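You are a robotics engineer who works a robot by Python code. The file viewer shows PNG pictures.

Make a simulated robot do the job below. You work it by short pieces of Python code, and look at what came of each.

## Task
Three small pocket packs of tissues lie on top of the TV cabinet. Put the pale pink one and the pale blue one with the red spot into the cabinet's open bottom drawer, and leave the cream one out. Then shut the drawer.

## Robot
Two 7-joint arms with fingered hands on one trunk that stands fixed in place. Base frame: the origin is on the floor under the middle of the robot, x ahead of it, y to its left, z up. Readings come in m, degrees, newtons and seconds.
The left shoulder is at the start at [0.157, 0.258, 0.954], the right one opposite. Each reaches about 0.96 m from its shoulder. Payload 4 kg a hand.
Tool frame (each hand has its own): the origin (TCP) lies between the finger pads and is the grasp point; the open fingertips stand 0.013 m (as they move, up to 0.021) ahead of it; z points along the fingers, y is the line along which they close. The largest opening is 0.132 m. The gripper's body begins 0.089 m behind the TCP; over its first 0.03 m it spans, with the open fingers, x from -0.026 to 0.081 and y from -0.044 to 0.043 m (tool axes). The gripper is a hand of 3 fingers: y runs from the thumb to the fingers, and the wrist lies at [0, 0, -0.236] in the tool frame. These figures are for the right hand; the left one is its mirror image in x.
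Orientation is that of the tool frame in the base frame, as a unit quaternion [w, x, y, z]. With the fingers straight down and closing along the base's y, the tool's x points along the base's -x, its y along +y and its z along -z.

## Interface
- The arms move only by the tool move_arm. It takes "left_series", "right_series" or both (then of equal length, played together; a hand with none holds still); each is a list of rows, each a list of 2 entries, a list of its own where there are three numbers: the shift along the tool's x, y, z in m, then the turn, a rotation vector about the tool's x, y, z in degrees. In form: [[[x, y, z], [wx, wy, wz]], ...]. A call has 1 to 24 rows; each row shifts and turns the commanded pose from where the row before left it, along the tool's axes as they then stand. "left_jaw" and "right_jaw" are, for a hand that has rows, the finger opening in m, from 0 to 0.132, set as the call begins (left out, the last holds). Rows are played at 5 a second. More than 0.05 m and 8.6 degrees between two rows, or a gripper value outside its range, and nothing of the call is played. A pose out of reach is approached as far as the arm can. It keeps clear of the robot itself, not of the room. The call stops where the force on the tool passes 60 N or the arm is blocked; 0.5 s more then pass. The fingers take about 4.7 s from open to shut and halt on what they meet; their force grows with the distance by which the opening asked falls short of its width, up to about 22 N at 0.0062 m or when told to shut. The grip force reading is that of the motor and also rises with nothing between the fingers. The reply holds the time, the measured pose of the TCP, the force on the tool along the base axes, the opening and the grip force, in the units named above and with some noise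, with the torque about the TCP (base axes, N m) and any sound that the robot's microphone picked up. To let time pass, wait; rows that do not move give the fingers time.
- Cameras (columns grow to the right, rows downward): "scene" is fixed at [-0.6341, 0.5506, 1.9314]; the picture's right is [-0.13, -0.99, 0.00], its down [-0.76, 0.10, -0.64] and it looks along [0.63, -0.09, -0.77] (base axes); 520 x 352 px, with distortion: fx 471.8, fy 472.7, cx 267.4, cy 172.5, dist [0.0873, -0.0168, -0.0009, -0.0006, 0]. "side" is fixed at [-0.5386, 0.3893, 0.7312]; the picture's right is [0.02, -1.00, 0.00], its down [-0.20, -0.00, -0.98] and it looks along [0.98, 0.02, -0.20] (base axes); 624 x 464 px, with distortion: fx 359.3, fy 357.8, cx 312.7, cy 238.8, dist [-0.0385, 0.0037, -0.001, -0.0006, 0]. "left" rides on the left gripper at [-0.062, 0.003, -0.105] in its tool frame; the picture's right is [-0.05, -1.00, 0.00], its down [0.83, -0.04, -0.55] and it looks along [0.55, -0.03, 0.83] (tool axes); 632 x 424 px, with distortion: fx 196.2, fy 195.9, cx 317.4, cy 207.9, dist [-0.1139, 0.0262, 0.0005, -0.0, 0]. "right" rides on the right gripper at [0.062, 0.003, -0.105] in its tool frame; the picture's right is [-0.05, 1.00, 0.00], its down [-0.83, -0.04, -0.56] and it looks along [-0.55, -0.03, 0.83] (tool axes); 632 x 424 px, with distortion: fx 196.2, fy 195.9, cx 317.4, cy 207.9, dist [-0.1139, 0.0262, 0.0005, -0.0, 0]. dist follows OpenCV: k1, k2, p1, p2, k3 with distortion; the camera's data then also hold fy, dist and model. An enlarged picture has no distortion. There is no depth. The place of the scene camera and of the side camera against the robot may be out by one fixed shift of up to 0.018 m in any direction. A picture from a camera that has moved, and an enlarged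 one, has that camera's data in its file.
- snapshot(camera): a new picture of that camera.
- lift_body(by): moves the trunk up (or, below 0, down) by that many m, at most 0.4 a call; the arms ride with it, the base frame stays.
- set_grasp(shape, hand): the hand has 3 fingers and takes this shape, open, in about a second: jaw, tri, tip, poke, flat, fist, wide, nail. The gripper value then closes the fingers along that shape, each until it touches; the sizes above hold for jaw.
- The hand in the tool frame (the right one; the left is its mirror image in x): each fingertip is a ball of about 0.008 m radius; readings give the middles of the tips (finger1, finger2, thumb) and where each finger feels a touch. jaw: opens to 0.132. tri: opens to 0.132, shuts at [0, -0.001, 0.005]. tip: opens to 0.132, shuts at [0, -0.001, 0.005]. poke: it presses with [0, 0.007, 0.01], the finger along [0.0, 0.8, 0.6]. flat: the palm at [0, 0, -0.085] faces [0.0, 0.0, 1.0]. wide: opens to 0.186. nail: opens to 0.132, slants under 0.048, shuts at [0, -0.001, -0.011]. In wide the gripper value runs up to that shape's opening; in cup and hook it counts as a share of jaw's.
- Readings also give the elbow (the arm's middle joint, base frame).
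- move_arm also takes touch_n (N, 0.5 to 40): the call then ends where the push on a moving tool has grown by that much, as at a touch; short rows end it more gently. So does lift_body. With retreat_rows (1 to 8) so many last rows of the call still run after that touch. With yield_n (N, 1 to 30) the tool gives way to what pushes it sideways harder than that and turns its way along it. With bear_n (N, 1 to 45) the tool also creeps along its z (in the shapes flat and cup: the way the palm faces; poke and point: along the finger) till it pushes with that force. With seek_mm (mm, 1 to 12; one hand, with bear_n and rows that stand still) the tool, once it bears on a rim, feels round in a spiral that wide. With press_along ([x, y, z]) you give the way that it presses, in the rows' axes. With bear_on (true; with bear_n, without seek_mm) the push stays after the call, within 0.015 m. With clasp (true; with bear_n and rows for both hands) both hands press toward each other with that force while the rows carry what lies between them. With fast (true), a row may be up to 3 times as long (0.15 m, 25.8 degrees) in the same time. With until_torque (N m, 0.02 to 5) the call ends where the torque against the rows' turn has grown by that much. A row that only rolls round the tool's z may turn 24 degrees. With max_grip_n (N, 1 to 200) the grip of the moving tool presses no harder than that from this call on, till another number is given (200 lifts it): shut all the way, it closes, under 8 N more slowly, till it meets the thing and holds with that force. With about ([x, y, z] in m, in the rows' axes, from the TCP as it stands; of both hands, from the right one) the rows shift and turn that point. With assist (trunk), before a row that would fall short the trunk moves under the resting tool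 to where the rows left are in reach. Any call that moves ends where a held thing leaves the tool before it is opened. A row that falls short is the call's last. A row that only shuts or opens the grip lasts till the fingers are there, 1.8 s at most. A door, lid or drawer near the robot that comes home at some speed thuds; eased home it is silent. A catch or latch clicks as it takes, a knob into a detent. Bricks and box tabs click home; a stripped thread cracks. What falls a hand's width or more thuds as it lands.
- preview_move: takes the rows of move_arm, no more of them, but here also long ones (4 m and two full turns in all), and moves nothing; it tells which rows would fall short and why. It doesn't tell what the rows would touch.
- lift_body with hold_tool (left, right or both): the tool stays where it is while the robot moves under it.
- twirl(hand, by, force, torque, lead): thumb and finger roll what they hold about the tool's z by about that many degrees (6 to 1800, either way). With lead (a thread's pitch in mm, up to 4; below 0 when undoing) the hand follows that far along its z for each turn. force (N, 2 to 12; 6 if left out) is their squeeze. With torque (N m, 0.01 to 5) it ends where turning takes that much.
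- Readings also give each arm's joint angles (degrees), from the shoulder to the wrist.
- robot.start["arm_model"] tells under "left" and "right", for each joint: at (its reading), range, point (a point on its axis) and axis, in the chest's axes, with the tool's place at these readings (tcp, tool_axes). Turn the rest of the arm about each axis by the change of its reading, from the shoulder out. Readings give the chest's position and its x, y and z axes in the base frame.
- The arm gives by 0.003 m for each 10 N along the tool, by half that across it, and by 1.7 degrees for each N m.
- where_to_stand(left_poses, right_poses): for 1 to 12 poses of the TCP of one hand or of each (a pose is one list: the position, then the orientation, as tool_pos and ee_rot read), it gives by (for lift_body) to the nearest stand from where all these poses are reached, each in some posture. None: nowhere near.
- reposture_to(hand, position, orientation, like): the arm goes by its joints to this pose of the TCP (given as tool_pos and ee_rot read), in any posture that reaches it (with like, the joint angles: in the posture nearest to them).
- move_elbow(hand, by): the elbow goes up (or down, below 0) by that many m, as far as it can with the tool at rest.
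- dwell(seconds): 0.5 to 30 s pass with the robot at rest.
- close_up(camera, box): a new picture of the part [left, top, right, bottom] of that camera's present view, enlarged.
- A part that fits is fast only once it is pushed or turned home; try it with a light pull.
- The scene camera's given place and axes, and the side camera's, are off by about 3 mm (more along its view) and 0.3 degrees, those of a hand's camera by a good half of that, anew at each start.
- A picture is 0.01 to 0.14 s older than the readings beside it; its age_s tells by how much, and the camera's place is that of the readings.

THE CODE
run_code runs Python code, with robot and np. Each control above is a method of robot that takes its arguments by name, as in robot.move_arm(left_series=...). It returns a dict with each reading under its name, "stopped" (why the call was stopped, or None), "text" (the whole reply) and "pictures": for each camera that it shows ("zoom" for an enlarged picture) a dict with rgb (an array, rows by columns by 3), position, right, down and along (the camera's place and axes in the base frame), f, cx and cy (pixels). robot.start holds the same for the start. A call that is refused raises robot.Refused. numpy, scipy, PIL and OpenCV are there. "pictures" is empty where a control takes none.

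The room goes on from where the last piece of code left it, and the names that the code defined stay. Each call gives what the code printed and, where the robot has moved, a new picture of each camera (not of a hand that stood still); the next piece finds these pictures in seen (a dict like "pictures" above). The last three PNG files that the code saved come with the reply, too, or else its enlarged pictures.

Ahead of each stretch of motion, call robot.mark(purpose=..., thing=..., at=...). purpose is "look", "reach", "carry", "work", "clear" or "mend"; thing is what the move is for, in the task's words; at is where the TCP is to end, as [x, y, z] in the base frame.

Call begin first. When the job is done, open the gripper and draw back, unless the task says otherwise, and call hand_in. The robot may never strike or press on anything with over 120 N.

Request:
begin()

```text
The code runs in /workdir/runs/start0.
time_s: 0.0
left_tool_pos: [0.3792, 0.3948, 0.9325]
left_ee_rot: [-0.001, -0.001, 1.0, -0.001]
left_wrist_force: [0.8, -0.4, -0.4]
left_ft_torque: [0.02, 0.01, -0.01]
left_gripper_width: 0.132
left_grasp_force: 0.0
left_shape: jaw
left_fingertips: [[-0.0124, 0.0745, 0.005], [0.0123, 0.0738, 0.0049], [-0.0004, -0.0756, 0.0037]]
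left_joint angles: [73.3, 128.6, -23.5, 126.8, -52.0, 95.8, -74.3]
left_elbow: [0.0306, 0.5331, 1.1138]
right_tool_pos: [0.6196, 0.0799, 0.9758]
right_ee_rot: [-0.001, 0.0, 1.0, -0.001]
right_wrist_force: [0.5, -0.2, 1.0]
right_ft_torque: [-0.02, 0.0, -0.01]
right_gripper_width: 0.132
right_grasp_force: 0.0
right_shape: jaw
right_fingertips: [[0.0121, 0.0749, 0.0054], [-0.0122, 0.0735, 0.0046], [0.0001, -0.0751, 0.0043]]
right_joint angles: [131.1, 2.5, -66.7, 80.8, 101.4, -115.3, -6.1]
right_elbow: [0.4824, -0.2441, 1.0535]
trunk travel left (down, up): [-0.033, 0.429]
chest position: [0.1274, 0.0023, 0.9703]
chest axes: [[0.8909, -0.0005, -0.4542], [-0.0004, 1.0, -0.002], [0.4542, 0.0019, 0.8909]]
at 0 s; pictures: scene, right, left, side
```

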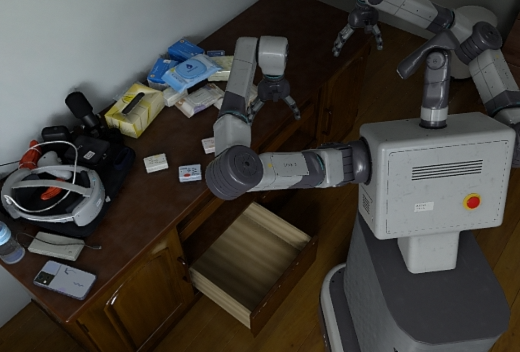

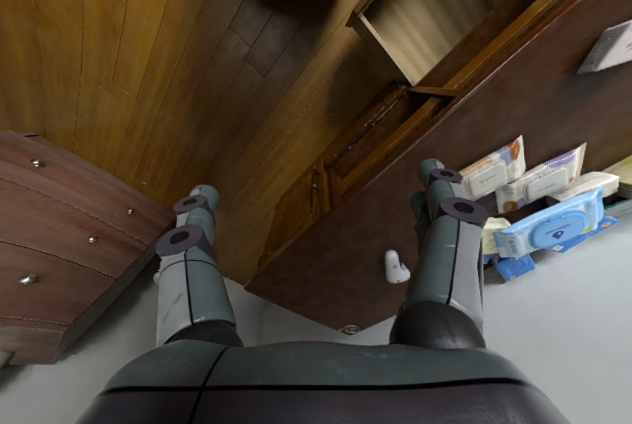

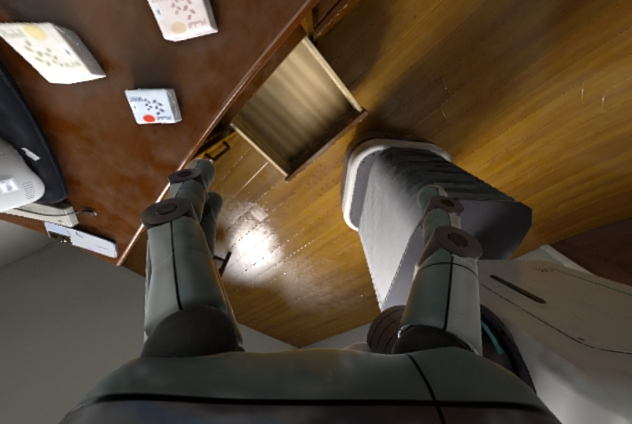

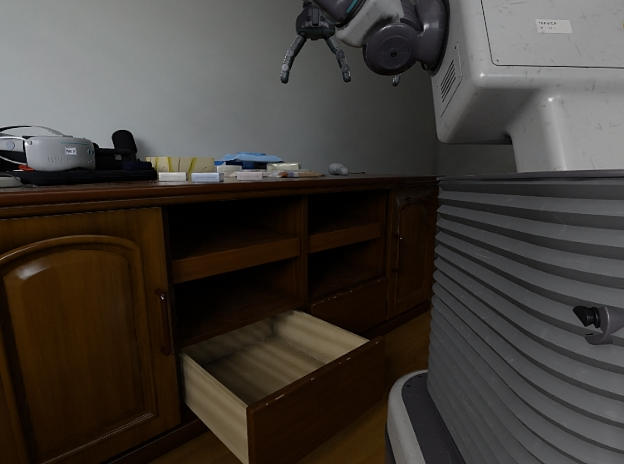

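```python
print(robot.start.keys())
for k,v in robot.start['pictures'].items():
    print(k,{a:b for a,b in v.items() if a!='rgb'})
print(robot.start['arm_model'])
z1=robot.close_up(camera='scene',box=[125,120,245,200])
z2=robot.close_up(camera='left',box=[0,0,240,160])
z3=robot.close_up(camera='side',box=[145,135,305,215])
```

```text
dict_keys(['stopped', 'text', 'time_s', 'left_tool_pos', 'left_ee_rot', 'left_wrist_force', 'left_ft_torque', 'left_gripper_width', 'left_grasp_force', 'left_shape', 'left_fingertips', 'left_joint angles', 'left_elbow', 'right_tool_pos', 'right_ee_rot', 'right_wrist_force', 'right_ft_torque', 'right_gripper_width', 'right_grasp_force', 'right_shape', 'right_fingertips', 'right_joint angles', 'right_elbow', 'trunk travel left (down, up)', 'chest position', 'chest axes', 'pictures', 'arm_model'])
scene {'position': array([-0.6341,  0.5506,  1.9314]), 'right': array([-0.1342, -0.9909,  0.    ]), 'down': array([-0.7612,  0.1031, -0.6402]), 'along': array([ 0.6344, -0.0859, -0.7682]), 'f': 471.8, 'cx': 267.4, 'cy': 172.5, 'fy': 472.7, 'dist': array([ 0.0873, -0.0168, -0.0009, -0.0006,  0.    ]), 'model': 'radial', 'age_s': 0.066}
right {'position': array([0.556 , 0.0845, 1.0809]), 'right': array([ 5.210e-02,  9.987e-01, -5.000e-04]), 'down': array([ 0.8306, -0.0431,  0.5553]), 'along': array([ 0.5545, -0.0294, -0.8316]), 'f': 196.2, 'cx': 317.4, 'cy': 207.9, 'fy': 195.9, 'dist': array([-0.1139,  0.0262,  0.0005, -0.    ,  0.    ]), 'model': 'radial', 'age_s': 0.049}
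left {'position': array([0.4418, 0.3984, 1.0369]), 'right': array([ 5.380e-02, -9.986e-01,  1.000e-04]), 'down': array([-0.8308, -0.0447,  0.5548]), 'along': array([-0.5541, -0.03  , -0.8319]), 'f': 196.2, 'cx': 317.4, 'cy': 207.9, 'fy': 195.9, 'dist': array([-0.1139,  0.0262,  0.0005, -0.    ,  0.    ]), 'model': 'radial', 'age_s': 0.031}
side {'position': array([-0.5386,  0.3893,  0.7312]), 'right': array([ 0.0184, -0.9998,  0.    ]), 'down': array([-0.2004, -0.0037, -0.9797]), 'along': array([ 0.9795,  0.018 , -0.2005]), 'f': 359.3, 'cx': 312.7, 'cy': 238.8, 'fy': 357.8, 'dist': array([-0.0385,  0.0037, -0.001 , -0.0006,  0.    ]), 'model': 'radial', 'age_s': 0.057}
{'left': {'at': [73.31, 128.56, -23.52, 126.77, -52.02, 95.84, -74.28], 'range': [[-66.0, 170.0], [-23.0, 147.0], [-147.0, 147.0], [2.0, 144.0], [-164.0, 164.0], [-115.0, 115.0], [-172.0, 172.0]], 'point': [[0.0343, 0.1827, -0.0005], [0.0342, 0.2563, -0.0004], [-0.0268, 0.3359, 0.0177], [-0.1516, 0.5294, 0.0847], [-0.0602, 0.5217, 0.1671], [0.1281, 0.3909, 0.2928], [0.1533, 0.391, 0.2439]], 'axis': [[0.0009, -1.0, -0.0018], [0.2819, -0.0014, 0.9594], [0.5988, -0.7811, -0.1771], [0.5749, 0.5732, -0.584], [-0.8051, 0.269, -0.5286], [0.2388, 0.9628, 0.1262], [-0.4582, -0.0029, 0.8889]], 'slides': [False, False, False, False, False, False, False], 'tcp': [0.2364, 0.3916, 0.0827], 'tool_axes': [[-0.8889, -0.0009, -0.4582], [-0.0021, 1.0, 0.0021], [0.4582, 0.0029, -0.8889]]}, 'right': {'at': [131.13, 2.48, -66.66, 80.83, 101.42, -115.29, -6.13], 'range': [[-66.0, 170.0], [-23.0, 147.0], [-147.0, 147.0], [2.0, 144.0], [-164.0, 164.0], [-115.0, 115.0], [-172.0, 172.0]], 'point': [[0.0346, -0.1865, -0.0012], [0.0347, -0.2601, -0.0013], [0.111, -0.2645, 0.0661], [0.2817, -0.2461, 0.2335], [0.293, -0.145, 0.3032], [0.3225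, 0.0753, 0.4408], [0.3477, 0.0755, 0.3919]], 'axis': [[0.0009, -1.0, -0.0018], [0.6619, 0.0019, -0.7496], [0.7489, -0.0438, 0.6612], [-0.6202, -0.3976, 0.6762], [-0.1109, 0.8978, 0.4261], [0.8839, -0.1068, 0.4552], [0.4581, 0.0026, -0.8889]], 'slides': [False, False, False, False, False, False, False], 'tcp': [0.4307, 0.076, 0.2307], 'tool_axes': [[-0.8889, 0.0001, -0.4581], [-0.0011, 1.0, 0.0023], [0.4581, 0.0026, -0.8889]]}}
at 0 s; pictures: 002_zoom.png, 003_zoom.png, 004_zoom.png
```

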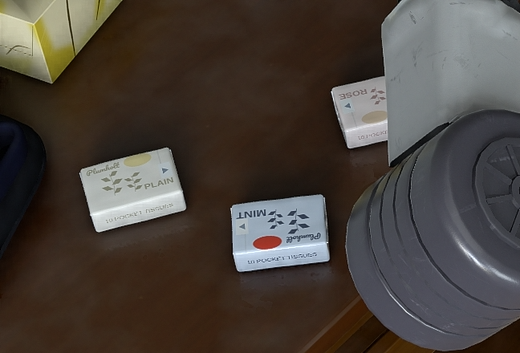

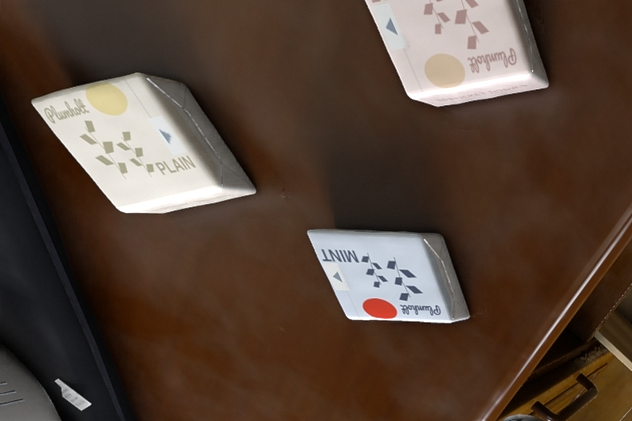

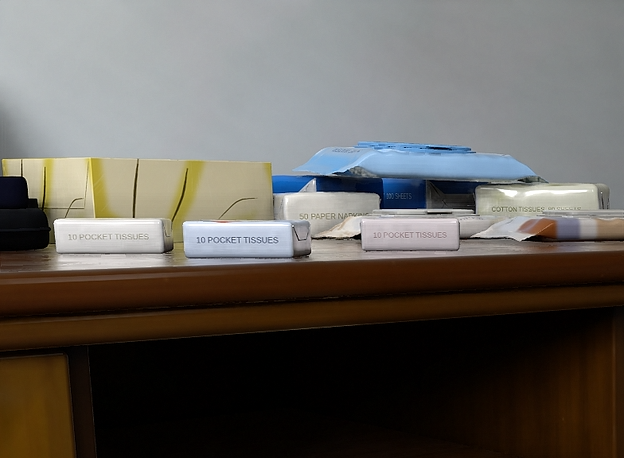

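```python
import cv2
from PIL import Image, ImageDraw
from scipy.spatial.transform import Rotation as R
np.set_printoptions(precision=4,suppress=True)
def ray(c,u,v):
    fy=c.get('fy',c['f'])
    if 'dist' in c and c['dist'] is not None and np.any(c['dist']):
        K=np.array([[c['f'],0,c['cx']],[0,fy,c['cy']],[0,0,1.]])
        x,y=cv2.undistortPointsIter(np.array([[[u,v]]],float),K,np.array(c['dist'],float),None,None,(3,100,1e-9))[0,0]
    else:
        x=(u-c['cx'])/c['f'];y=(v-c['cy'])/fy
    d=x*np.array(c['right'])+y*np.array(c['down'])+np.array(c['along'])
    return np.array(c['position']),d/np.linalg.norm(d)
def onz(c,u,v,z):
    p,d=ray(c,u,v);return p+d*(z-p[2])/d[2]
def tri(*obs):
    A=np.zeros((3,3));b=np.zeros(3);rs=[]
    for c,u,v in obs:
        p,d=ray(c,u,v);M=np.eye(3)-np.outer(d,d);A+=M;b+=M@p;rs.append((p,M))
    X=np.linalg.solve(A,b)
    return X,[round(float(np.linalg.norm(M@(X-p))),4) for p,M in rs]
def proj(c,X):
    X=np.atleast_2d(np.array(X,float))-np.array(c['position'])
    x=X@np.array(c['right']);y=X@np.array(c['down']);z=X@np.array(c['along'])
    x=x/z;y=y/z
    if 'dist' in c and c['dist'] is not None:
        k1,k2,p1,p2,k3=c['dist'];r2=x*x+y*y;f=1+k1*r2+k2*r2**2+k3*r2**3
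        x,y=x*f+2*p1*x*y+p2*(r2+2*x*x),y*f+p1*(r2+2*y*y)+2*p2*x*y
    return np.c_[x*c['f']+c['cx'],y*c.get('fy',c['f'])+c['cy']]
Z1,Z2,Z3=[z['pictures']['zoom'] for z in (z1,z2,z3)]
for Z in (Z1,Z2,Z3): print({a:b for a,b in Z.items() if a!='rgb'},Z['rgb'].shape)
print('red spot',tri((Z1,267,242.5),(Z2,379.5,308)), tri((Z1,267,242.5),(Z2,379.5,308),(Z3,226,221)),tri((Z1,267,242.5),(Z3,226,221)))
print('cream spot',tri((Z1,137.5,160),(Z2,106,99)))
print('pink spot',tri((Z1,375,117),(Z2,444.5,70.5)))
print('mint tri',tri((Z1,242,226),(Z2,337,276)))
print('pink tri',tri((Z1,347,105),(Z2,391,27)))
print('cream tri',tri((Z1,165,170),(Z2,166,135)))
S=robot.start['pictures']
a=robot.close_up(camera='scene',box=[170,190,330,340])
b=robot.close_up(camera='side',box=[160,280,410,464])
c_=robot.close_up(camera='left',box=[190,20,400,200])
```

```text
{'position': array([-0.6341,  0.5506,  1.9314]), 'right': array([-0.1342, -0.9909,  0.    ]), 'down': array([-0.7612,  0.1031, -0.6402]), 'along': array([ 0.6344, -0.0859, -0.7682]), 'f': 2063.0, 'cx': 617.5, 'cy': 230.8, 'age_s': 0.066} (353, 520, 3)
{'position': array([0.4418, 0.3984, 1.0369]), 'right': array([ 0.0538, -0.9986,  0.0001]), 'down': array([-0.8308, -0.0447,  0.5548]), 'along': array([-0.5541, -0.03  , -0.8319]), 'f': 442.3, 'cx': 799.8, 'cy': 532.3, 'age_s': 0.031} (421, 632, 3)
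{'position': array([-0.5386,  0.3893,  0.7312]), 'right': array([ 0.0184, -0.9998,  0.    ]), 'down': array([-0.2004, -0.0037, -0.9797]), 'along': array([ 0.9795,  0.018 , -0.2005]), 'f': 1386.3, 'cx': 653.5, 'cy': 478.2, 'age_s': 0.057} (458, 624, 3)
red spot (array([0.3907, 0.6776, 0.7139]), [0.0054, 0.0054]) (array([0.3896, 0.6822, 0.7129]), [0.0055, 0.0077, 0.0071]) (array([0.393 , 0.6858, 0.7147]), [0.0047, 0.0047])
cream spot (array([0.4871, 0.777 , 0.7139]), [0.0062, 0.0062])
pink spot (array([0.5058, 0.588 , 0.719 ]), [0.0052, 0.0052])
mint tri (array([0.4085, 0.6959, 0.7146]), [0.0059, 0.0059])
pink tri (array([0.5207, 0.6092, 0.719 ]), [0.0061, 0.0061])
cream tri (array([0.4736, 0.7553, 0.7142]), [0.0061, 0.0061])
at 0 s; pictures: 005_zoom.png, 006_zoom.png, 007_zoom.png
```

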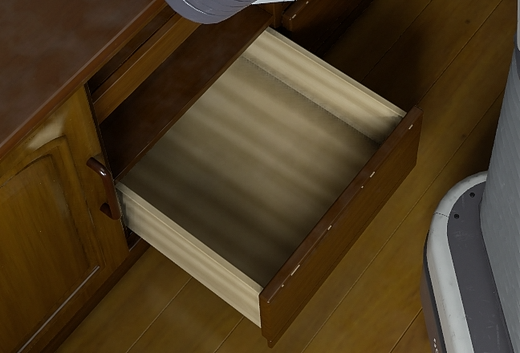

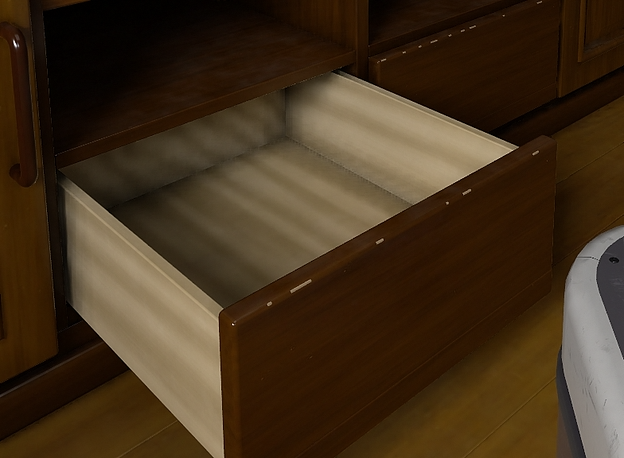

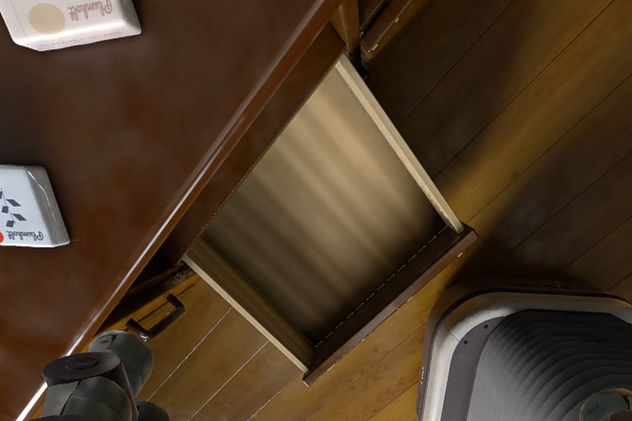

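```python
A,B,C=[z['pictures']['zoom'] for z in (a,b,c_)]
print('far side/front top', tri((A,407,113),(B,519,147),(C,462,231)),tri((A,407,113),(B,519,147)))
print('near side/front top', tri((A,261,290),(B,219,310),(C,305,371)),tri((A,261,290),(B,219,310)))
print('near side/cab top', tri((A,117,183),(B,58,174),(C,183,258)),tri((A,117,183),(B,58,174)))
print('far side/cab top', tri((A,270,27),(B,337,70),(C,344,55)),tri((A,270,27),(B,337,70)))
print('front far outer top', tri((A,422,111),(B,555,141),(C,477,236)),tri((A,422,111),(B,555,141)))
print('front near outer top', tri((A,268,302),(B,235,322),(C,308,385)),tri((A,268,302),(B,235,322)))
print('front far bottom',tri((A,416,165),(B,551,290)))
print('chip',tri((A,296,269),(B,301,286)))
print('chip',tri((A,329,227),(B,380,241)))
print('chip',tri((A,372,174),(B,467,192)))
print('chip',tri((A,411,126),(B,536,152)))
def Rq(q): return R.from_quat([q[1],q[2],q[3],q[0]])
st=robot.start
for h in ('left','right'):
    T=np.array(st[h+'_tool_pos'])+Rq(st[h+'_ee_rot']).apply(st[h+'_fingertips'])
    print(h,T,proj(S['scene'],T),proj(S['side'],T))
f1=robot.close_up(camera='scene',box=[235,70,325,130])['pictures']['zoom']
f2=robot.close_up(camera='side',box=[265,10,415,110])['pictures']['zoom']
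f3=robot.close_up(camera='scene',box=[315,5,405,65])['pictures']['zoom']
```

```text
far side/front top (array([0.3658, 0.238 , 0.2669]), [0.009, 0.0123, 0.0047]) (array([0.3764, 0.2379, 0.2577]), [0.0099, 0.0099])
near side/front top (array([0.0852, 0.5201, 0.2634]), [0.0057, 0.0123, 0.0072]) (array([0.0839, 0.5236, 0.2656]), [0.0088, 0.0088])
near side/cab top (array([0.2946, 0.7324, 0.266 ]), [0.0076, 0.0124, 0.01]) (array([0.2986, 0.7382, 0.265 ]), [0.0088, 0.0088])
far side/cab top (array([0.5764, 0.451 , 0.2691]), [0.0099, 0.0185, 0.0106]) (array([0.5833, 0.4562, 0.2652]), [0.0137, 0.0137])
front far outer top (array([0.3605, 0.2084, 0.2761]), [0.0054, 0.0038, 0.0027]) (array([0.3714, 0.2057, 0.2672]), [0.0025, 0.0025])
front near outer top (array([0.0597, 0.5092, 0.2731]), [0.0043, 0.0057, 0.0032]) (array([0.0642, 0.5111, 0.268 ]), [0.0045, 0.0045])
front far bottom (array([0.3726, 0.2016, 0.0766]), [0.0033, 0.0033])
chip (array([0.1124, 0.4628, 0.2663]), [0.0057, 0.0057])
chip (array([0.1771, 0.3991, 0.2662]), [0.0038, 0.0038])
chip (array([0.2625, 0.3132, 0.2663]), [0.0031, 0.0031])
chip (array([0.3439, 0.231 , 0.268 ]), [0.0029, 0.0029])
left [[0.3914 0.4693 0.9273]
 [0.3667 0.4686 0.9275]
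 [0.3797 0.3192 0.929 ]] [[248.5251 124.0636]
 [249.6763 129.7747]
 [298.1373 121.6802]] [[286.9437  84.4734]
 [286.3376  82.1127]
 [348.8065  82.4992]]
right [[0.6075 0.1548 0.9703]
 [0.6318 0.1534 0.971 ]
 [0.6195 0.0048 0.9717]] [[336.0751  59.3972]
 [334.8802  54.6469]
 [379.814   52.6925]] [[397.6876  85.2733]
 [396.469   86.7429]
 [446.1147  85.9377]]
at 0 s; pictures: 008_zoom.png, 009_zoom.png, 010_zoom.png
```

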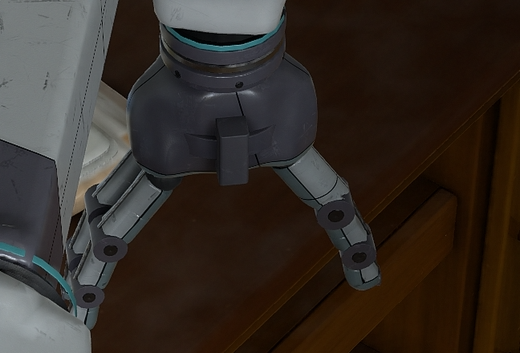

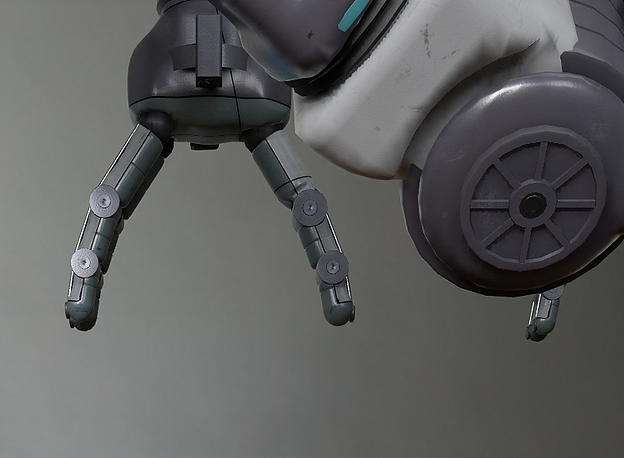

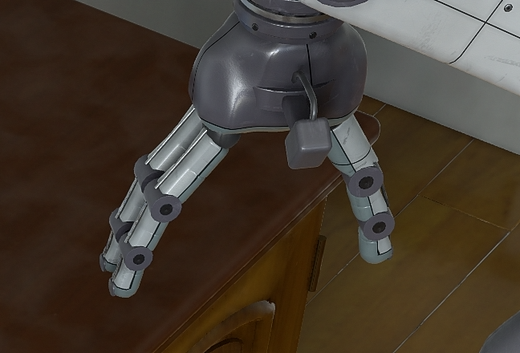

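```python
TL=np.array(st['left_tool_pos'])+Rq(st['left_ee_rot']).apply(st['left_fingertips'])
TR=np.array(st['right_tool_pos'])+Rq(st['right_ee_rot']).apply(st['right_fingertips'])
print(proj(f1,TL),proj(f2,TL),proj(f2,TR),proj(f3,TR))
def off(c,u,v,X):
    p,d=ray(c,u,v);return (np.eye(3)-np.outer(d,d))@(X-p)
print('scene',off(f1,364,277,TL[2]),off(f3,376,250,TR[2]),off(f3,124,285,TR[0]))
print('side',off(f2,338,313,TL[2]),off(f2,82,312,TL[1]),off(f2,543,326,TR[0]))
```

```text
[[ 78.339  313.9415]
 [ 84.9631 346.8179]
 [365.0249 300.2621]] [[ 91.5571 335.0064]
 [ 89.0451 325.1199]
 [346.2825 326.4897]] [[548.2223 336.9519]
 [543.1246 343.1524]
 [749.8694 337.7686]] [[123.4551 313.9296]
 [116.3843 286.6654]
 [375.2274 277.505 ]]
scene [-0.0084  0.0005 -0.0087] [-0.0089  0.0007 -0.0123] [-0.0093  0.001  -0.0127]
side [ 0.0012 -0.005  -0.0071] [ 0.0018 -0.0038 -0.0067] [ 0.0007 -0.0043 -0.0073]
at 0 s; pictures: none, as the robot has not moved
```

```python
m1=robot.close_up(camera='left',box=[115,75,195,135])['pictures']['zoom']
m2=robot.close_up(camera='left',box=[135,0,235,66])['pictures']['zoom']
m3=robot.close_up(camera='side',box=[175,150,280,200])['pictures']['zoom']
```

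```text
at 0 s; pictures: 011_zoom.png, 012_zoom.png, 013_zoom.png
```

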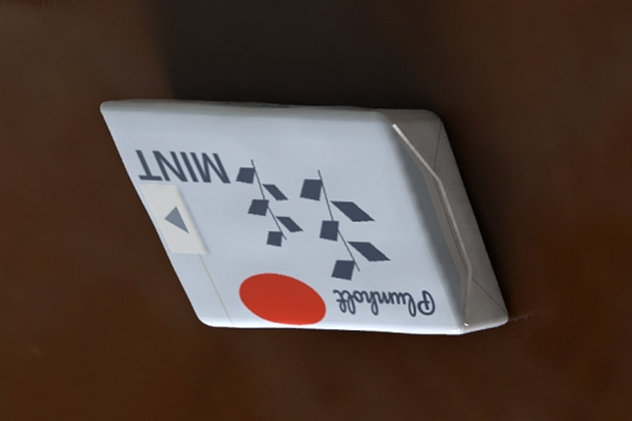

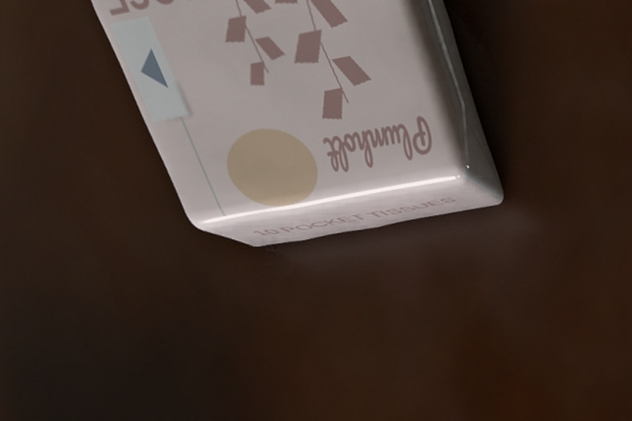

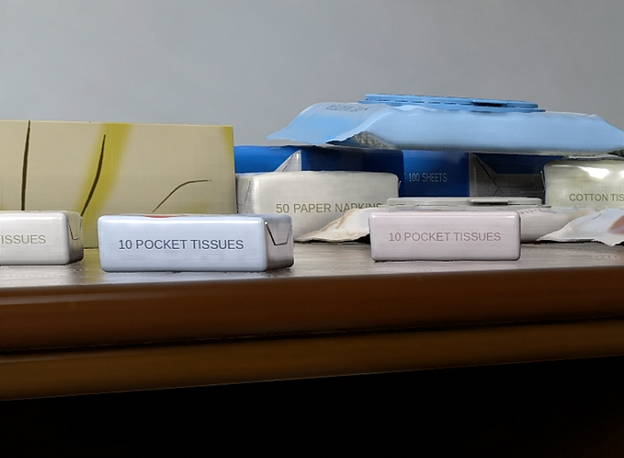

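```python
from scipy.optimize import least_squares
def corr(c,p):
    d=dict(c);Rm=R.from_rotvec(p[3:6]);d['position']=np.array(c['position'])+p[:3]
    for k in ('right','down','along'): d[k]=Rm.apply(c[k])
    return d
known=[('scene',f1,364,277,TL[2]),('scene',f3,376,250,TR[2]),('scene',f3,124,285,TR[0]),('side',f2,338,313,TL[2]),('side',f2,82,312,TL[1]),('side',f2,543,326,TR[0])]
pts=[[('scene',Z1,267,242.5),('left',m1,282.5,298.5),('side',m3,160,215)],
[('scene',Z1,137.5,160),('left',Z2,106,99)],
[('scene',Z1,242,226),('left',m1,177,218)],
[('scene',Z1,347,105),('left',m2,154,68)],
[('scene',Z1,165,170),('left',Z2,166,135)],
[('scene',A,296,269),('side',B,301,286)],
[('scene',A,329,227),('side',B,380,241)],
[('scene',A,372,174),('side',B,467,192)],
[('scene',A,411,126),('side',B,536,152),('left',C,460,255)],
[('scene',Z1,282,257),('side',m3,181,244)],
[('left',m2,355,216),('side',m3,444,237)],
]
def cp(x,n):
    return {'scene':np.r_[x[:3]+x[3:6],x[6:9]],'side':np.r_[x[:3]+x[9:12],x[12:15]],'left':x[15:21]}[n]
def res(x):
    r=[x[:3]/0.012,x[3:6]/0.003,x[6:9]/0.004,x[9:12]/0.003,x[12:15]/0.004,x[15:18]/0.0015,x[18:21]/0.003]
    for n,c,u,v,X in known: r.append(off(corr(c,cp(x,n)),u,v,X)/0.0015)
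    for P in pts:
        ob=[(corr(c,cp(x,n)),u,v) for n,c,u,v in P];X,_=tri(*ob)
        for o in ob: r.append(off(*o,X)/0.001)
    return np.concatenate(r)
sol=least_squares(res,np.zeros(21));xs=sol.x
print(xs.reshape(-1,3),sol.cost)
def cc(n,c): return corr(c,cp(xs,n))
for P in pts: print(tri(*[(cc(n,c),u,v) for n,c,u,v in P]))
A_,B_,C_=cc('scene',A),cc('side',B),cc('left',C)
print('far side/front top', tri((A_,407,113),(B_,519,147),(C_,462,231)))
print('near side/front top', tri((A_,261,290),(B_,219,310),(C_,305,371)))
print('near side/cab top', tri((A_,117,183),(B_,58,174),(C_,183,258)))
print('far side/cab top', tri((A_,270,27),(B_,337,70),(C_,344,55)))
print('front far outer top', tri((A_,422,111),(B_,555,141),(C_,477,236)))
print('front near outer top', tri((A_,268,302),(B_,235,322),(C_,308,385)))
print('front far bottom',tri((A_,416,165),(B_,551,290)))
```

```text
[[ 0.0035 -0.0023 -0.0074]
 [-0.0022  0.0006 -0.0004]
 [ 0.0021  0.0055 -0.0007]
 [ 0.0024 -0.0007 -0.0001]
 [-0.0009 -0.0008 -0.0024]
 [-0.0005  0.0011  0.0017]
 [ 0.0009  0.0016  0.0005]] 7.28088990136372
(array([0.3852, 0.6814, 0.707 ]), [0.0004, 0.0007, 0.001])
(array([0.4826, 0.7796, 0.708 ]), [0.0003, 0.0003])
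(array([0.4035, 0.6992, 0.7073]), [0.0004, 0.0004])
(array([0.5191, 0.613 , 0.7075]), [0.0003, 0.0003])
(array([0.4691, 0.7581, 0.7079]), [0.0002, 0.0002])
(array([0.0977, 0.4602, 0.2728]), [0.0007, 0.0007])
(array([0.1605, 0.3977, 0.2732]), [0.0005, 0.0005])
(array([0.2439, 0.3137, 0.2734]), [0.0004, 0.0004])
(array([0.3242, 0.2332, 0.2743]), [0.0003, 0.0003, 0.0005])
(array([0.3788, 0.6716, 0.6954]), [0.0003, 0.0003])
(array([0.4984, 0.5819, 0.6951]), [0.0002, 0.0002])
far side/front top (array([0.3598, 0.2374, 0.2615]), [0.0055, 0.0082, 0.0032])
near side/front top (array([0.0792, 0.519 , 0.2608]), [0.0033, 0.0064, 0.0043])
near side/cab top (array([0.2898, 0.7308, 0.2621]), [0.0006, 0.0045, 0.0044])
far side/cab top (array([0.5718, 0.4499, 0.2626]), [0.0057, 0.0125, 0.0072])
front far outer top (array([0.3544, 0.2079, 0.2708]), [0.0016, 0.0015, 0.0015])
front near outer top (array([0.0537, 0.5081, 0.2708]), [0.0016, 0.0014, 0.0008])
front far bottom (array([0.3474, 0.2054, 0.0922]), [0.0001, 0.0001])
at 0 s; pictures: none, as the robot has not moved
```

```python
M1,M2,M3,Z1_,Z2_,Z3_=cc('left',m1),cc('left',m2),cc('side',m3),cc('scene',Z1),cc('left',Z2),cc('side',Z3)
zt=0.7065
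mc=np.array([onz(M1,*p,zt) for p in [(99,101),(385,110),(466,335),(202,326)]]);print('mint',mc,mc.mean(0))
def info(q):
    for i in range(len(q)):
        d=q[(i+1)%len(q)]-q[i];print('  ',np.linalg.norm(d).round(4),np.degrees(np.arctan2(d[1],d[0])).round(1))
info(mc)
ms=np.array([onz(Z1_,*p,zt) for p in [(230,204),(324,194),(328,243),(232,254)]]);print(ms,ms.mean(0));info(ms)
pc=np.array([onz(M2,*p,zt) for p in [(90,0),(193,226),(468,178),(408,0)]]);print('pink',pc);info(pc)
ps=np.array([onz(Z1_,*p,zt) for p in [(383,77),(331,87),(343,131),(386,122)]]);print(ps);info(ps)
# heights
def onplane(c,u,v,P,n):
    p,d=ray(c,u,v);return p+d*((np.array(P)-p)@n)/(d@n)
for uv in [(181,215),(181,271),(100,243),(267,243)]: print(onplane(M3,*uv,[0.3788,0.6716,0.6954],np.array([1,-.1,0])))
for uv in [(444,210),(444,261),(370,237),(520,237)]: print(onplane(M3,*uv,[0.4984,0.5819,0.6951],np.array([1,0.05,0])))
print('floor corner',tri((B_,287,136),(A_,225,42)))
# drawer axes
t=np.array([0.3242-0.0977,0.2332-0.4602,0]);t/=np.linalg.norm(t);n=np.array([-t[1],t[0],0]);print(t,n,np.degrees(np.arctan2(n[1],n[0])))
def tn(X): X=np.array(X);return np.array([X@t,X@n,X[2]])
for nm,X in dict(chip=[0.1605,0.3977,0.2732],fo=[0.3544,0.2079,0.2708],no=[0.0537,0.5081,0.2708],a=[0.3598,0.2374,0.2615],b=[0.0792,0.519,0.2608],c=[0.2898,0.7308,0.2621],d=[0.5718,0.4499,0.2626]).items(): print(nm,tn(X))
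# floor/far side junction
for c,uv in [(B_,(287,136)),(B_,(410,202)),(A_,(243,56)),(A_,(380,143))]: print('junction',tn(onplane(c,*uv,t*0.078,t)))
SC,SD,SL,SR=cc('scene',S['scene']),cc('side',S['side']),cc('left',S['left']),S['right']
for uv in [(330,10),(200,180),(60,360)]: print('edge',tn(onz(C_,*uv,0.68)))
for uv in [(0,160),(160,3)]: print('edge',tn(onz(A_,*uv,0.68)))
for uv in [(385,60),(435,41),(502,17)]: print('shut drawer chips',tn(onz(B_,*uv,0.2735)))
for uv in [(376,47),(396,18)]: print('shut drawer chips',tn(onz(C_,*uv,0.2735)))
print('shut', tn(onz(A_,293,17,0.2735)))
print('door handle top',tn(tri((A_,103,170),(B_,18,35),(C_,145,335))[0]),'bottom',tn(tri((A_,117,215),(B_,28,178),(C_,182,308))[0]))
```

```text
mint [[0.428  0.7054 0.7065]
 [0.4299 0.6357 0.7065]
 [0.3789 0.635  0.7065]
 [0.3773 0.706  0.7065]] [0.4035 0.6705 0.7065]
   0.0698 -88.4
   0.051 -179.3
   0.071 91.3
   0.0507 -0.6
[[0.4281 0.7083 0.7065]
 [0.4284 0.6359 0.7065]
 [0.3788 0.6351 0.7065]
 [0.3779 0.7077 0.7065]] [0.4033 0.6717 0.7065]
   0.0724 -89.8
   0.0496 -179.1
   0.0726 90.7
   0.0502 0.8
pink [[0.529  0.6229 0.7065]
 [0.4926 0.6159 0.7065]
 [0.5047 0.5462 0.7065]
 [0.5329 0.5517 0.7065]]
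   0.0371 -169.1
   0.0707 -80.1
   0.0287 11.0
   0.0714 93.1
[[0.5476 0.5826 0.7065]
 [0.5421 0.6251 0.7065]
 [0.4925 0.6179 0.7065]
 [0.4976 0.5834 0.7065]]
   0.0428 97.3
   0.0501 -171.8
   0.0349 -81.7
   0.05 -0.9
[0.3788 0.6712 0.7075]
[0.3789 0.6727 0.684 ]
[0.3824 0.708  0.6956]
[0.375  0.6341 0.6959]
[0.4984 0.5816 0.7079]
[0.4984 0.5824 0.6837]
[0.4966 0.6174 0.6951]
[0.5002 0.5456 0.6951]
floor corner (array([0.6367, 0.534 , 0.1346]), [0.007, 0.007])
[ 0.7063 -0.7079  0.    ] [0.7079 0.7063 0.    ] 44.93682937563712
chip [-0.1682  0.3945  0.2732]
fo [0.1032 0.3977 0.2708]
no [-0.3217  0.3969  0.2708]
a [0.0861 0.4224 0.2615]
b [-0.3115  0.4226  0.2608]
c [-0.3126  0.7213  0.2621]
d [0.0854 0.7225 0.2626]
junction [0.078  0.8475 0.1235]
junction [0.078  0.5934 0.1246]
junction [0.078  0.7799 0.1265]
junction [0.078  0.4583 0.1314]
edge [0.0657 0.6729 0.68  ]
edge [-0.0708  0.6744  0.68  ]
edge [-0.2918  0.6783  0.68  ]
edge [-0.5089  0.6634  0.68  ]
edge [-0.2041  0.669   0.68  ]
shut drawer chips [0.1302 0.6931 0.2735]
shut drawer chips [0.2329 0.6946 0.2735]
shut drawer chips [0.386  0.6926 0.2735]
shut drawer chips [0.1296 0.6934 0.2735]
shut drawer chips [0.1685 0.6969 0.2735]
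shut [0.1251 0.6929 0.2735]
door handle top [-0.3661  0.6663  0.4444] bottom [-0.3663  0.6653  0.3018]
at 0 s; pictures: none, as the robot has not moved
```

```python
from scipy.spatial.transform import Slerp
from scipy.interpolate import make_interp_spline
def W(tt,nn,z): return t*tt+n*nn+np.array([0,0,z])
R0=R.from_matrix(np.diag([-1.,1,-1]))
def down(yaw): return R.from_euler('z',yaw,degrees=True)*R0
def quat(r): q=r.as_quat();return [q[3],q[0],q[1],q[2]]
def pose(s): return np.array(s['left_tool_pos']),Rq(s['left_ee_rot'])
def rounded(P,rad):
    P=[np.array(p,float) for p in P];out=[P[0]]
    for i in range(1,len(P)-1):
        a_,b_,c2=P[i-1],P[i],P[i+1];la=np.linalg.norm(a_-b_);lc=np.linalg.norm(c2-b_)
        r=rad[i-1] if hasattr(rad,'__len__') else rad
        ra=min(r,la*(0.9 if i==1 else 0.5));rc=min(r,lc*(0.9 if i==len(P)-2 else 0.5))
        p0=b_+(a_-b_)/la*ra;p2=b_+(c2-b_)/lc*rc
        for s in np.linspace(0,1,25): out.append((1-s)**2*p0+2*s*(1-s)*b_+s*s*p2)
    out.append(P[-1]);return np.array(out)
def plan(p0,r0,way,r1,N,rad=0.06,rspan=(0,1),ramp=3):
    Q=rounded([p0]+list(way),rad);L=np.r_[0,np.cumsum(np.linalg.norm(np.diff(Q,axis=0),axis=1))]
    k=np.arange(N);v=np.minimum(1,np.minimum(k+1,N-k)/(ramp+0.5));s=np.cumsum(v)/v.sum()
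    Ps=np.c_[[np.interp(s*L[-1],L,Q[:,i]) for i in range(3)]].T
    sl=Slerp([0,1],R.concatenate([r0,r1]));Rs=sl(np.clip((s-rspan[0])/(rspan[1]-rspan[0]),0,1))
    return Ps,Rs
def rows(p0,r0,Ps,Rs):
    out=[];p,r=p0,r0
    for i in range(len(Ps)):
        out.append([r.inv().apply(Ps[i]-p).tolist(),(r.inv()*Rs[i]).as_rotvec(degrees=True).tolist()]);p,r=Ps[i],Rs[i]
    return out
def mx(rw): return max(np.linalg.norm(r[0]) for r in rw),max(np.linalg.norm(r[1]) for r in rw)
def show(s):
    for k,v in s.items():
        if k in('text','pictures') or k.startswith('right'): continue
        print(k,v)
pink=np.array([0.5237,0.5857]);mint=np.array([0.4035,0.671])
print('wipes',[onz(SC,*uv,0.70) for uv in [(190,117),(224,95),(256,95),(250,108)]])
print('base',[tn(onz(A_,*uv,0.28)) for uv in [(428,250),(440,205),(480,175)]],[tn(onz(C_,*uv,0.28)) for uv in [(420,410),(430,330),(450,295),(520,280)]])
print('base xyz',[(onz(A_,*uv,0.28)) for uv in [(428,250),(440,205),(480,175)]],[(onz(C_,*uv,0.28)) for uv in [(420,410),(430,330),(450,295),(520,280)]])
p0,r0=pose(st)
def tilt(yaw,deg): return R.from_rotvec(t*np.radians(deg))*down(yaw)
print(tilt(45,30).apply([0,0,1]))
seq=[(np.r_[pink,0.78],down(9.5)),(np.r_[pink,0.708],down(9.5)),(np.r_[pink,0.78],down(9.5)),(W(-0.04,0.53,0.78),down(45)),(W(-0.04,0.53,0.15),down(45)),(W(-0.12,0.53,0.78),down(20)),(np.r_[mint,0.78],down(0.5)),(np.r_[mint,0.708],down(0.5)),(np.r_[mint,0.78],down(0.5)),(W(-0.18,0.53,0.78),down(45)),(W(-0.18,0.53,0.15),down(45)),(W(-0.18,0.52,0.33),down(45)),(W(-0.16,0.36,0.33),tilt(45,15)),(W(-0.16,0.36,0.23),tilt(45,15)),(W(-0.16,0.68,0.23),tilt(45,45))]
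pv=robot.preview_move(left_series=rows(p0,r0,[s[0] for s in seq],[s[1] for s in seq]));print(pv['text'])
```

```text
wipes [array([0.6684, 0.6627, 0.7   ]), array([0.7731, 0.5286, 0.7   ]), array([0.7566, 0.4059, 0.7   ]), array([0.6871, 0.4372, 0.7   ])]
base [array([-0.1091,  0.247 ,  0.28  ]), array([-0.0328,  0.274 ,  0.28  ]), array([0.0521, 0.2512, 0.28  ])] [array([-0.1796,  0.1961,  0.28  ]), array([-0.0561,  0.324 ,  0.28  ]), array([0.0109, 0.3521, 0.28  ]), array([0.1202, 0.2896, 0.28  ])]
base xyz [array([0.0978, 0.2517, 0.28  ]), array([0.1708, 0.2168, 0.28  ]), array([0.2147, 0.1406, 0.28  ])] [array([0.012 , 0.2656, 0.28  ]), array([0.1897, 0.2686, 0.28  ]), array([0.257, 0.241, 0.28 ]), array([0.2899, 0.1194, 0.28  ])]
[ 0.3539  0.3532 -0.866 ]
left hand would fall short: row 11, 12, 13 (row 11: joint 2, 6 at its end (1 is at the shoulder); short by 0.621 m and 0.0 degrees; another posture of the arm reaches the last pose; with assist the robot looks for a place from which the rows are in reach)
left fingertips at the last pose, as now bent (base frame): [[0.325, 0.655, 0.236], [0.314, 0.643, 0.219], [0.424, 0.543, 0.229]]
at 0 s; pictures: scene, side
```

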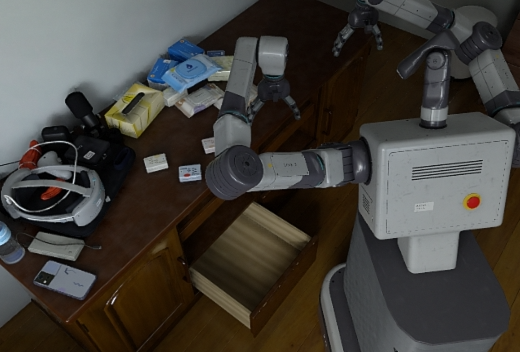

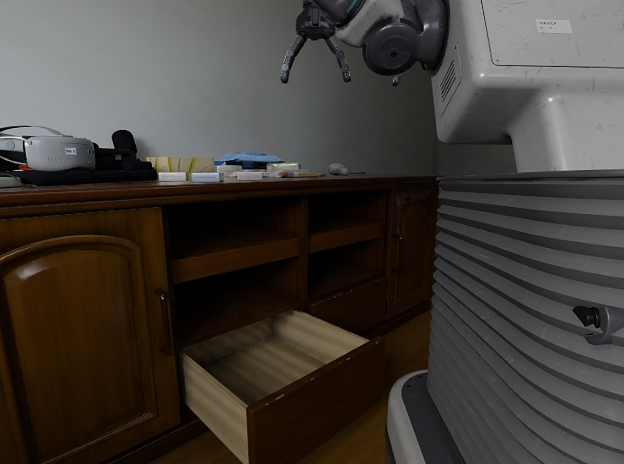

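```python
print({k:v for k,v in pv.items() if k not in('text','pictures')})
print('screws',tri((A_,456,215),(C_,464,341)),tri((A_,472,194),(C_,486,325)))
AM=st['arm_model']['left'];q0=np.array(AM['at']);rng=np.array(AM['range']);PT=np.array(AM['point']);AX=np.array(AM['axis']);AX/=np.linalg.norm(AX,axis=1)[:,None]
CH=np.array(st['chest position']);CR=np.array(st['chest axes']).T
def rodr(a,th):
    K=np.array([[0,-a[2],a[1]],[a[2],0,-a[0]],[-a[1],a[0],0]]);return np.eye(3)+np.sin(th)*K+(1-np.cos(th))*K@K
def fk(q):
    Rm=CR.copy();tt=CH.copy();pts=[];axs=[]
    for i in range(7):
        pts.append(Rm@PT[i]+tt);axs.append(Rm@AX[i])
        Ri=rodr(AX[i],np.radians(q[i]-q0[i]));tt=tt+Rm@(PT[i]-Ri@PT[i]);Rm=Rm@Ri
    return Rm@np.array(AM['tcp'])+tt,Rm@np.array(AM['tool_axes']).T,np.array(pts),np.array(axs)
print(fk(q0))
def ik(p,r,q,it=60,center=0.0):
    q=np.array(q,float)
    for _ in range(it):
        P,Rm,pts,axs=fk(q);e=np.r_[p-P,0.3*R.from_matrix(r.as_matrix()@Rm.T).as_rotvec()]
        J=np.r_[np.cross(axs,P-pts).T,0.3*axs.T];Ji=J.T@np.linalg.inv(J@J.T+1e-4*np.eye(6))
        u=(q-rng.mean(1))/(np.ptp(rng,axis=1)/2)
        dq=Ji@e+(np.eye(7)-Ji@J)@(-center*u**5)
        dq*=min(1,0.3/max(1e-9,np.abs(dq).max()));q=np.clip(q+np.degrees(dq),rng[:,0],rng[:,1])
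        if center==0 and np.linalg.norm(e)<1e-5:break
    return q,np.linalg.norm(e)
def sim(seq,q,p,r,center=0.02,every=4):
    for P,Rr in seq:
        N=int(np.ceil(max(np.linalg.norm(P-p)/0.04,(r.inv()*Rr).magnitude()/0.12,1)))
        sl=Slerp([0,1],R.concatenate([r,Rr]))
        for k in range(1,N+1):
            q,e=ik(p+(P-p)*k/N,sl(k/N),q,12,center)
            if k==N or k%every==0:
                F=fk(q);print('*' if k==N else ' ',tn(F[0]).round(2),q.round(0),round(e,3),'elb',tn(F[2][3]).round(2),'wr',tn(F[2][5]).round(2))
        p,r=P,Rr
    return q
sim(seq,q0,p0,r0)
```

```text
{'stopped': None, 'left hand would fall short': 'row 11, 12, 13 (row 11: joint 2, 6 at its end (1 is at the shoulder); short by 0.621 m and 0.0 degrees; another posture of the arm reaches the last pose; with assist the robot looks for a place from which the rows are in reach)', 'left fingertips at the last pose, as now bent (base frame)': [[0.325, 0.655, 0.236], [0.314, 0.643, 0.219], [0.424, 0.543, 0.229]]}
screws (array([0.1623, 0.1909, 0.2542]), [0.0012, 0.0012]) (array([0.1967, 0.1546, 0.2524]), [0.0003, 0.0003])
(array([0.3754, 0.3939, 0.9358]), array([[-1.    , -0.0013,  0.0045],
       [-0.0013,  1.    ,  0.001 ],
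       [-0.0045,  0.0008, -1.    ]]), array([[0.1577, 0.185 , 0.9539],
       [0.1576, 0.2586, 0.9539],
       [0.1114, 0.3382, 0.9976],
       [0.0306, 0.5319, 1.1136],
       [0.1495, 0.5243, 1.1455],
       [0.3744, 0.3937, 1.1722],
       [0.3746, 0.3937, 1.1172]]), array([[ 0.0004, -1.    , -0.    ],
       [ 0.6869,  0.0003,  0.7267],
       [ 0.4533, -0.7817, -0.4282],
       [ 0.2467,  0.5718, -0.7825],
       [-0.9575,  0.2684, -0.1058],
       [ 0.2697,  0.963 ,  0.002 ],
       [-0.0045, -0.001 ,  1.    ]]))
  [-0.03  0.67  0.86] [ 63. 121. -33. 114. -64.  87. -80.] 0.0 elb [-0.34  0.45  1.1 ] wr [-0.03  0.67  1.09]
* [-0.04  0.78  0.78] [ 47. 108. -28.  93. -73.  83. -86.] 0.0 elb [-0.31  0.52  1.05] wr [-0.04  0.78  1.02]
* [-0.04  0.78  0.71] [ 45. 105. -33.  94. -76.  75. -85.] 0.0 elb [-0.31  0.53  1.03] wr [-0.04  0.78  0.94]
* [-0.04  0.78  0.78] [ 46. 109. -27.  93. -72.  82. -86.] 0.0 elb [-0.31  0.52  1.06] wr [-0.04  0.78  1.02]
  [-0.04  0.64  0.78] [ 61. 127. -45. 122. -66.  71. -56.] 0.0 elb [-0.33  0.43  1.12] wr [-0.04  0.64  1.02]
* [-0.04  0.53  0.78] [ 72. 137. -50. 141. -65.  70. -34.] 0.0 elb [-0.35  0.36  1.13] wr [-0.04  0.53  1.02]
  [-0.04  0.53  0.62] [ 58. 119. -63. 138. -93.  54. -18.] 0.0 elb [-0.33  0.47  1.08] wr [-0.04  0.53  0.86]
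  [-0.04  0.53  0.46] [  48.   96.  -70.  124. -117.   48.   -6.] 0.0 elb [-0.31  0.54  0.96] wr [-0.04  0.53  0.7 ]
  [-0.04  0.53  0.31] [  42.   74.  -74.   99. -127.   40.   -5.] 0.0 elb [-0.27  0.55  0.84] wr [-0.04  0.53  0.54]
* [-0.04  0.53  0.15] [  40.   51.  -77.   63. -120.   27.  -20.] 0.0 elb [-0.2   0.51  0.72] wr [-0.04  0.53  0.39]
  [-0.06  0.53  0.31] [  42.   76.  -76.  100. -127.   38.  -12.] 0.0 elb [-0.27  0.55  0.85] wr [-0.06  0.53  0.54]
  [-0.08  0.53  0.46] [  45.  102.  -72.  124. -115.   40.  -21.] 0.0 elb [-0.31  0.53  0.99] wr [-0.08  0.53  0.7 ]
  [-0.1   0.53  0.62] [ 51. 132. -69. 139. -86.  39. -51.] 0.0 elb [-0.32  0.43  1.15] wr [-0.1   0.53  0.86]
* [-0.12  0.53  0.78] [ 88. 147. -67. 141. -69.  76. -75.] 0.008 elb [-0.38  0.28  1.09] wr [-0.12  0.53  1.01]
  [-0.16  0.66  0.78] [ 87. 131. -68. 116. -73.  81. -94.] 0.0 elb [-0.39  0.37  1.07] wr [-0.16  0.66  1.02]
* [-0.19  0.76  0.78] [  83.  120.  -64.   95.  -74.   84. -111.] 0.0 elb [-0.37  0.43  1.05] wr [-0.19  0.76  1.02]
* [-0.19  0.76  0.71] [  82.  118.  -73.   96.  -75.   74. -111.] 0.0 elb [-0.37  0.44  1.04] wr [-0.19  0.76  0.94]
* [-0.19  0.76  0.78] [  81.  120.  -64.   95.  -74.   83. -111.] 0.0 elb [-0.37  0.43  1.05] wr [-0.19  0.76  1.02]
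  [-0.18  0.63  0.78] [ 86. 140. -70. 121. -71.  78. -81.] 0.0 elb [-0.39  0.32  1.08] wr [-0.18  0.63  1.02]
* [-0.16  0.54  0.78] [107. 147. -76. 137. -77.  90. -59.] 0.036 elb [-0.41  0.26  1.01] wr [-0.16  0.54  1.01]
  [-0.18  0.53  0.62] [ 102.  144. -103.  135.  -97.   67.  -54.] 0.0 elb [-0.41  0.28  1.01] wr [-0.18  0.53  0.86]
  [-0.18  0.53  0.47] [  98.  120. -124.  120. -111.   42.  -38.] 0.0 elb [-0.39  0.41  0.98] wr [-0.18  0.53  0.7 ]
  [-0.18  0.53  0.31] [  85.   84. -133.   97. -123.   18.   -6.] 0.0 elb [-0.28  0.56  0.9 ] wr [-0.18  0.53  0.54]
* [-0.18  0.53  0.15] [  67.   49. -140.   60. -113.   -2.    8.] 0.0 elb [-0.15  0.56  0.76] wr [-0.18  0.53  0.39]
  [-0.18  0.52  0.29] [  59.   83. -107.   95. -126.   19.   -6.] 0.0 elb [-0.29  0.55  0.89] wr [-0.18  0.52  0.53]
* [-0.18  0.52  0.33] [  59.   89. -105.  102. -125.   21.   -8.] 0.0 elb [-0.3   0.54  0.92] wr [-0.18  0.52  0.57]
  [-0.19  0.33  0.35] [  41.   80.  -98.  125. -164.   53.   48.] 0.122 elb [-0.29  0.54  0.86] wr [-0.14  0.33  0.58]
* [-0.2   0.28  0.37] [  40.   75. -102.  128. -164.   64.   53.] 0.165 elb [-0.28  0.53  0.84] wr [-0.13  0.28  0.6 ]
* [-0.21  0.3   0.27] [  55.   55. -124.  106. -164.   60.   69.] 0.155 elb [-0.19  0.54  0.75] wr [-0.14  0.28  0.49]
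  [-0.15  0.48  0.24] [  78.   41. -147.   96. -164.   63.   90.] 0.108 elb [-0.09  0.58  0.77] wr [-0.1   0.38  0.45]
* [-0.15  0.64  0.23] [  79.   40. -147.   78. -164.   60.   91.] 0.118 elb [-0.08  0.58  0.77] wr [-0.09  0.49  0.4 ]
at 0 s; pictures: none, as the robot has not moved
```

```python
def prev(seq,s=None):
    p,r=pose(s or st);o=robot.preview_move(left_series=rows(p,r,[x[0] for x in seq],[x[1] for x in seq]));return o['text'].split('\n')[0]
def tl(yaw,deg,az): # tilt fingers toward azimuth az
    ax=np.array([np.sin(np.radians(az)),-np.cos(np.radians(az)),0]);return R.from_rotvec(ax*np.radians(deg))*down(yaw)
for yw in (45,9.5):
    seq1=[(np.r_[pink,0.76],down(9.5)),(np.r_[pink,0.708],down(9.5)),(np.r_[pink,0.75],down(9.5)),(W(-0.03,0.56,0.75),down(9.5)),(W(-0.03,0.51,0.55),down(yw)),(W(-0.03,0.51,0.15),down(yw)),(W(-0.04,0.51,0.55),down(20)),(W(-0.06,0.56,0.76),down(10)),(np.r_[mint,0.76],down(0.5)),(np.r_[mint,0.708],down(0.5)),(np.r_[mint,0.75],down(0.5)),(W(-0.09,0.57,0.75),down(0.5)),(W(-0.10,0.51,0.55),down(yw)),(W(-0.17,0.51,0.15),down(yw))]
    print(yw,prev(seq1))
qq=sim(seq1,q0,p0,r0,every=100)
short=[(W(-0.03,0.56,0.75),down(9.5)),(W(-0.10,0.51,0.55),down(45)),(W(-0.17,0.51,0.15),down(45)),(W(-0.17,0.50,0.32),down(45))]
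for yw in (45,0,-45):
  for az in (45,70,90):
    sq=short+[(W(-0.16,0.35,0.32),tl(yw,10,az)),(W(-0.16,0.36,0.24),tl(yw,15,az)),(W(-0.16,0.68,0.24),tl(yw,32,az))]
    print(yw,az,prev(sq))
```

```text
45 every row is in reach
9.5 every row is in reach
* [-0.04  0.78  0.76] [ 48. 107. -30.  94. -75.  82. -85.] 0.0 elb [-0.31  0.52  1.04] wr [-0.04  0.78  1.  ]
* [-0.04  0.78  0.71] [ 46. 105. -34.  94. -77.  76. -85.] 0.0 elb [-0.31  0.53  1.03] wr [-0.04  0.78  0.94]
* [-0.04  0.78  0.75] [ 47. 107. -30.  94. -74.  80. -86.] 0.0 elb [-0.31  0.52  1.04] wr [-0.04  0.78  0.99]
* [-0.03  0.56  0.75] [ 66. 130. -49. 137. -70.  67. -67.] 0.0 elb [-0.34  0.41  1.12] wr [-0.03  0.56  0.99]
* [-0.03  0.51  0.55] [  48.  107.  -62.  136. -109.   51.  -40.] 0.0 elb [-0.32  0.52  1.03] wr [-0.03  0.51  0.79]
* [-0.03  0.51  0.15] [  38.   50.  -74.   66. -127.   30.  -51.] 0.0 elb [-0.2   0.5   0.72] wr [-0.03  0.51  0.39]
* [-0.04  0.51  0.55] [  45.  109.  -61.  136. -108.   48.  -31.] 0.0 elb [-0.31  0.52  1.04] wr [-0.04  0.51  0.79]
* [-0.06  0.56  0.76] [ 69. 137. -55. 137. -67.  66. -74.] 0.0 elb [-0.35  0.37  1.14] wr [-0.06  0.56  1.  ]
* [-0.19  0.76  0.76] [  72.  123.  -63.   96.  -68.   76. -113.] 0.0 elb [-0.36  0.43  1.08] wr [-0.19  0.76  1.  ]
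* [-0.19  0.76  0.71] [  71.  120.  -68.   97.  -70.   70. -112.] 0.0 elb [-0.36  0.45  1.06] wr [-0.19  0.76  0.94]
* [-0.19  0.76  0.75] [  72.  122.  -64.   96.  -69.   75. -113.] 0.0 elb [-0.36  0.44  1.07] wr [-0.19  0.76  0.99]
* [-0.09  0.57  0.75] [ 79. 136. -64. 135. -72.  71. -87.] 0.0 elb [-0.37  0.35  1.1 ] wr [-0.09  0.57  0.99]
* [-0.1   0.51  0.55] [  68.  118.  -88.  136. -107.   45.  -55.] 0.0 elb [-0.36  0.46  1.05] wr [-0.1   0.51  0.79]
* [-0.17  0.51  0.15] [  49.   57. -108.   62. -109.    7.  -52.] 0.0 elb [-0.21  0.53  0.76] wr [-0.17  0.51  0.39]
45 45 left hand would fall short: row 5 (row 5: joint 5 at its end (1 is at the shoulder); short by 0.082 m and 5.0 degrees; another posture of the arm reaches the last pose; with assist the robot looks for a place from which the rows are in reach)
45 70 left hand would fall short: row 5, 6, 7 (row 5: joint 5 at its end (1 is at the shoulder); short by 0.073 m and 4.0 degrees; another posture of the arm reaches the last pose; with assist the robot looks for a place from which the rows are in reach)
45 90 left hand would fall short: row 5, 6, 7 (row 5: joint 5 at its end (1 is at the shoulder); short by 0.055 m and 3.0 degrees; another posture of the arm reaches the last pose; with assist the robot looks for a place from which the rows are in reach)
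0 45 left hand would fall short: row 5 (row 5: joint 5 at its end (1 is at the shoulder); short by 0.081 m and 25.0 degrees; another posture of the arm reaches the last pose; with assist the robot looks for a place from which the rows are in reach)
0 70 left hand would fall short: row 5, 6, 7 (row 5: joint 5 at its end (1 is at the shoulder); short by 0.065 m and 19.0 degrees; another posture of the arm reaches the last pose; with assist the robot looks for a place from which the rows are in reach)
0 90 left hand would fall short: row 5, 6, 7 (row 5: joint 5 at its end (1 is at the shoulder); short by 0.045 m and 14.0 degrees; another posture of the arm reaches the last pose; with assist the robot looks for a place from which the rows are in reach)
-45 45 every row is in reach
-45 70 left hand would fall short: row 5, 6, 7 (row 5: the arm would meet the robot's body; short by 0.007 m and 4.0 degrees; another posture of the arm reaches the last pose; with assist the robot looks for a place from which the rows are in reach)
-45 90 left hand would fall short: row 5, 6, 7 (row 5: joint 5 at its end (1 is at the shoulder); short by 0.035 m and 21.0 degrees; another posture of the arm reaches the last pose; with assist the robot looks for a place from which the rows are in reach)
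at 0 s; pictures: scene, side
```

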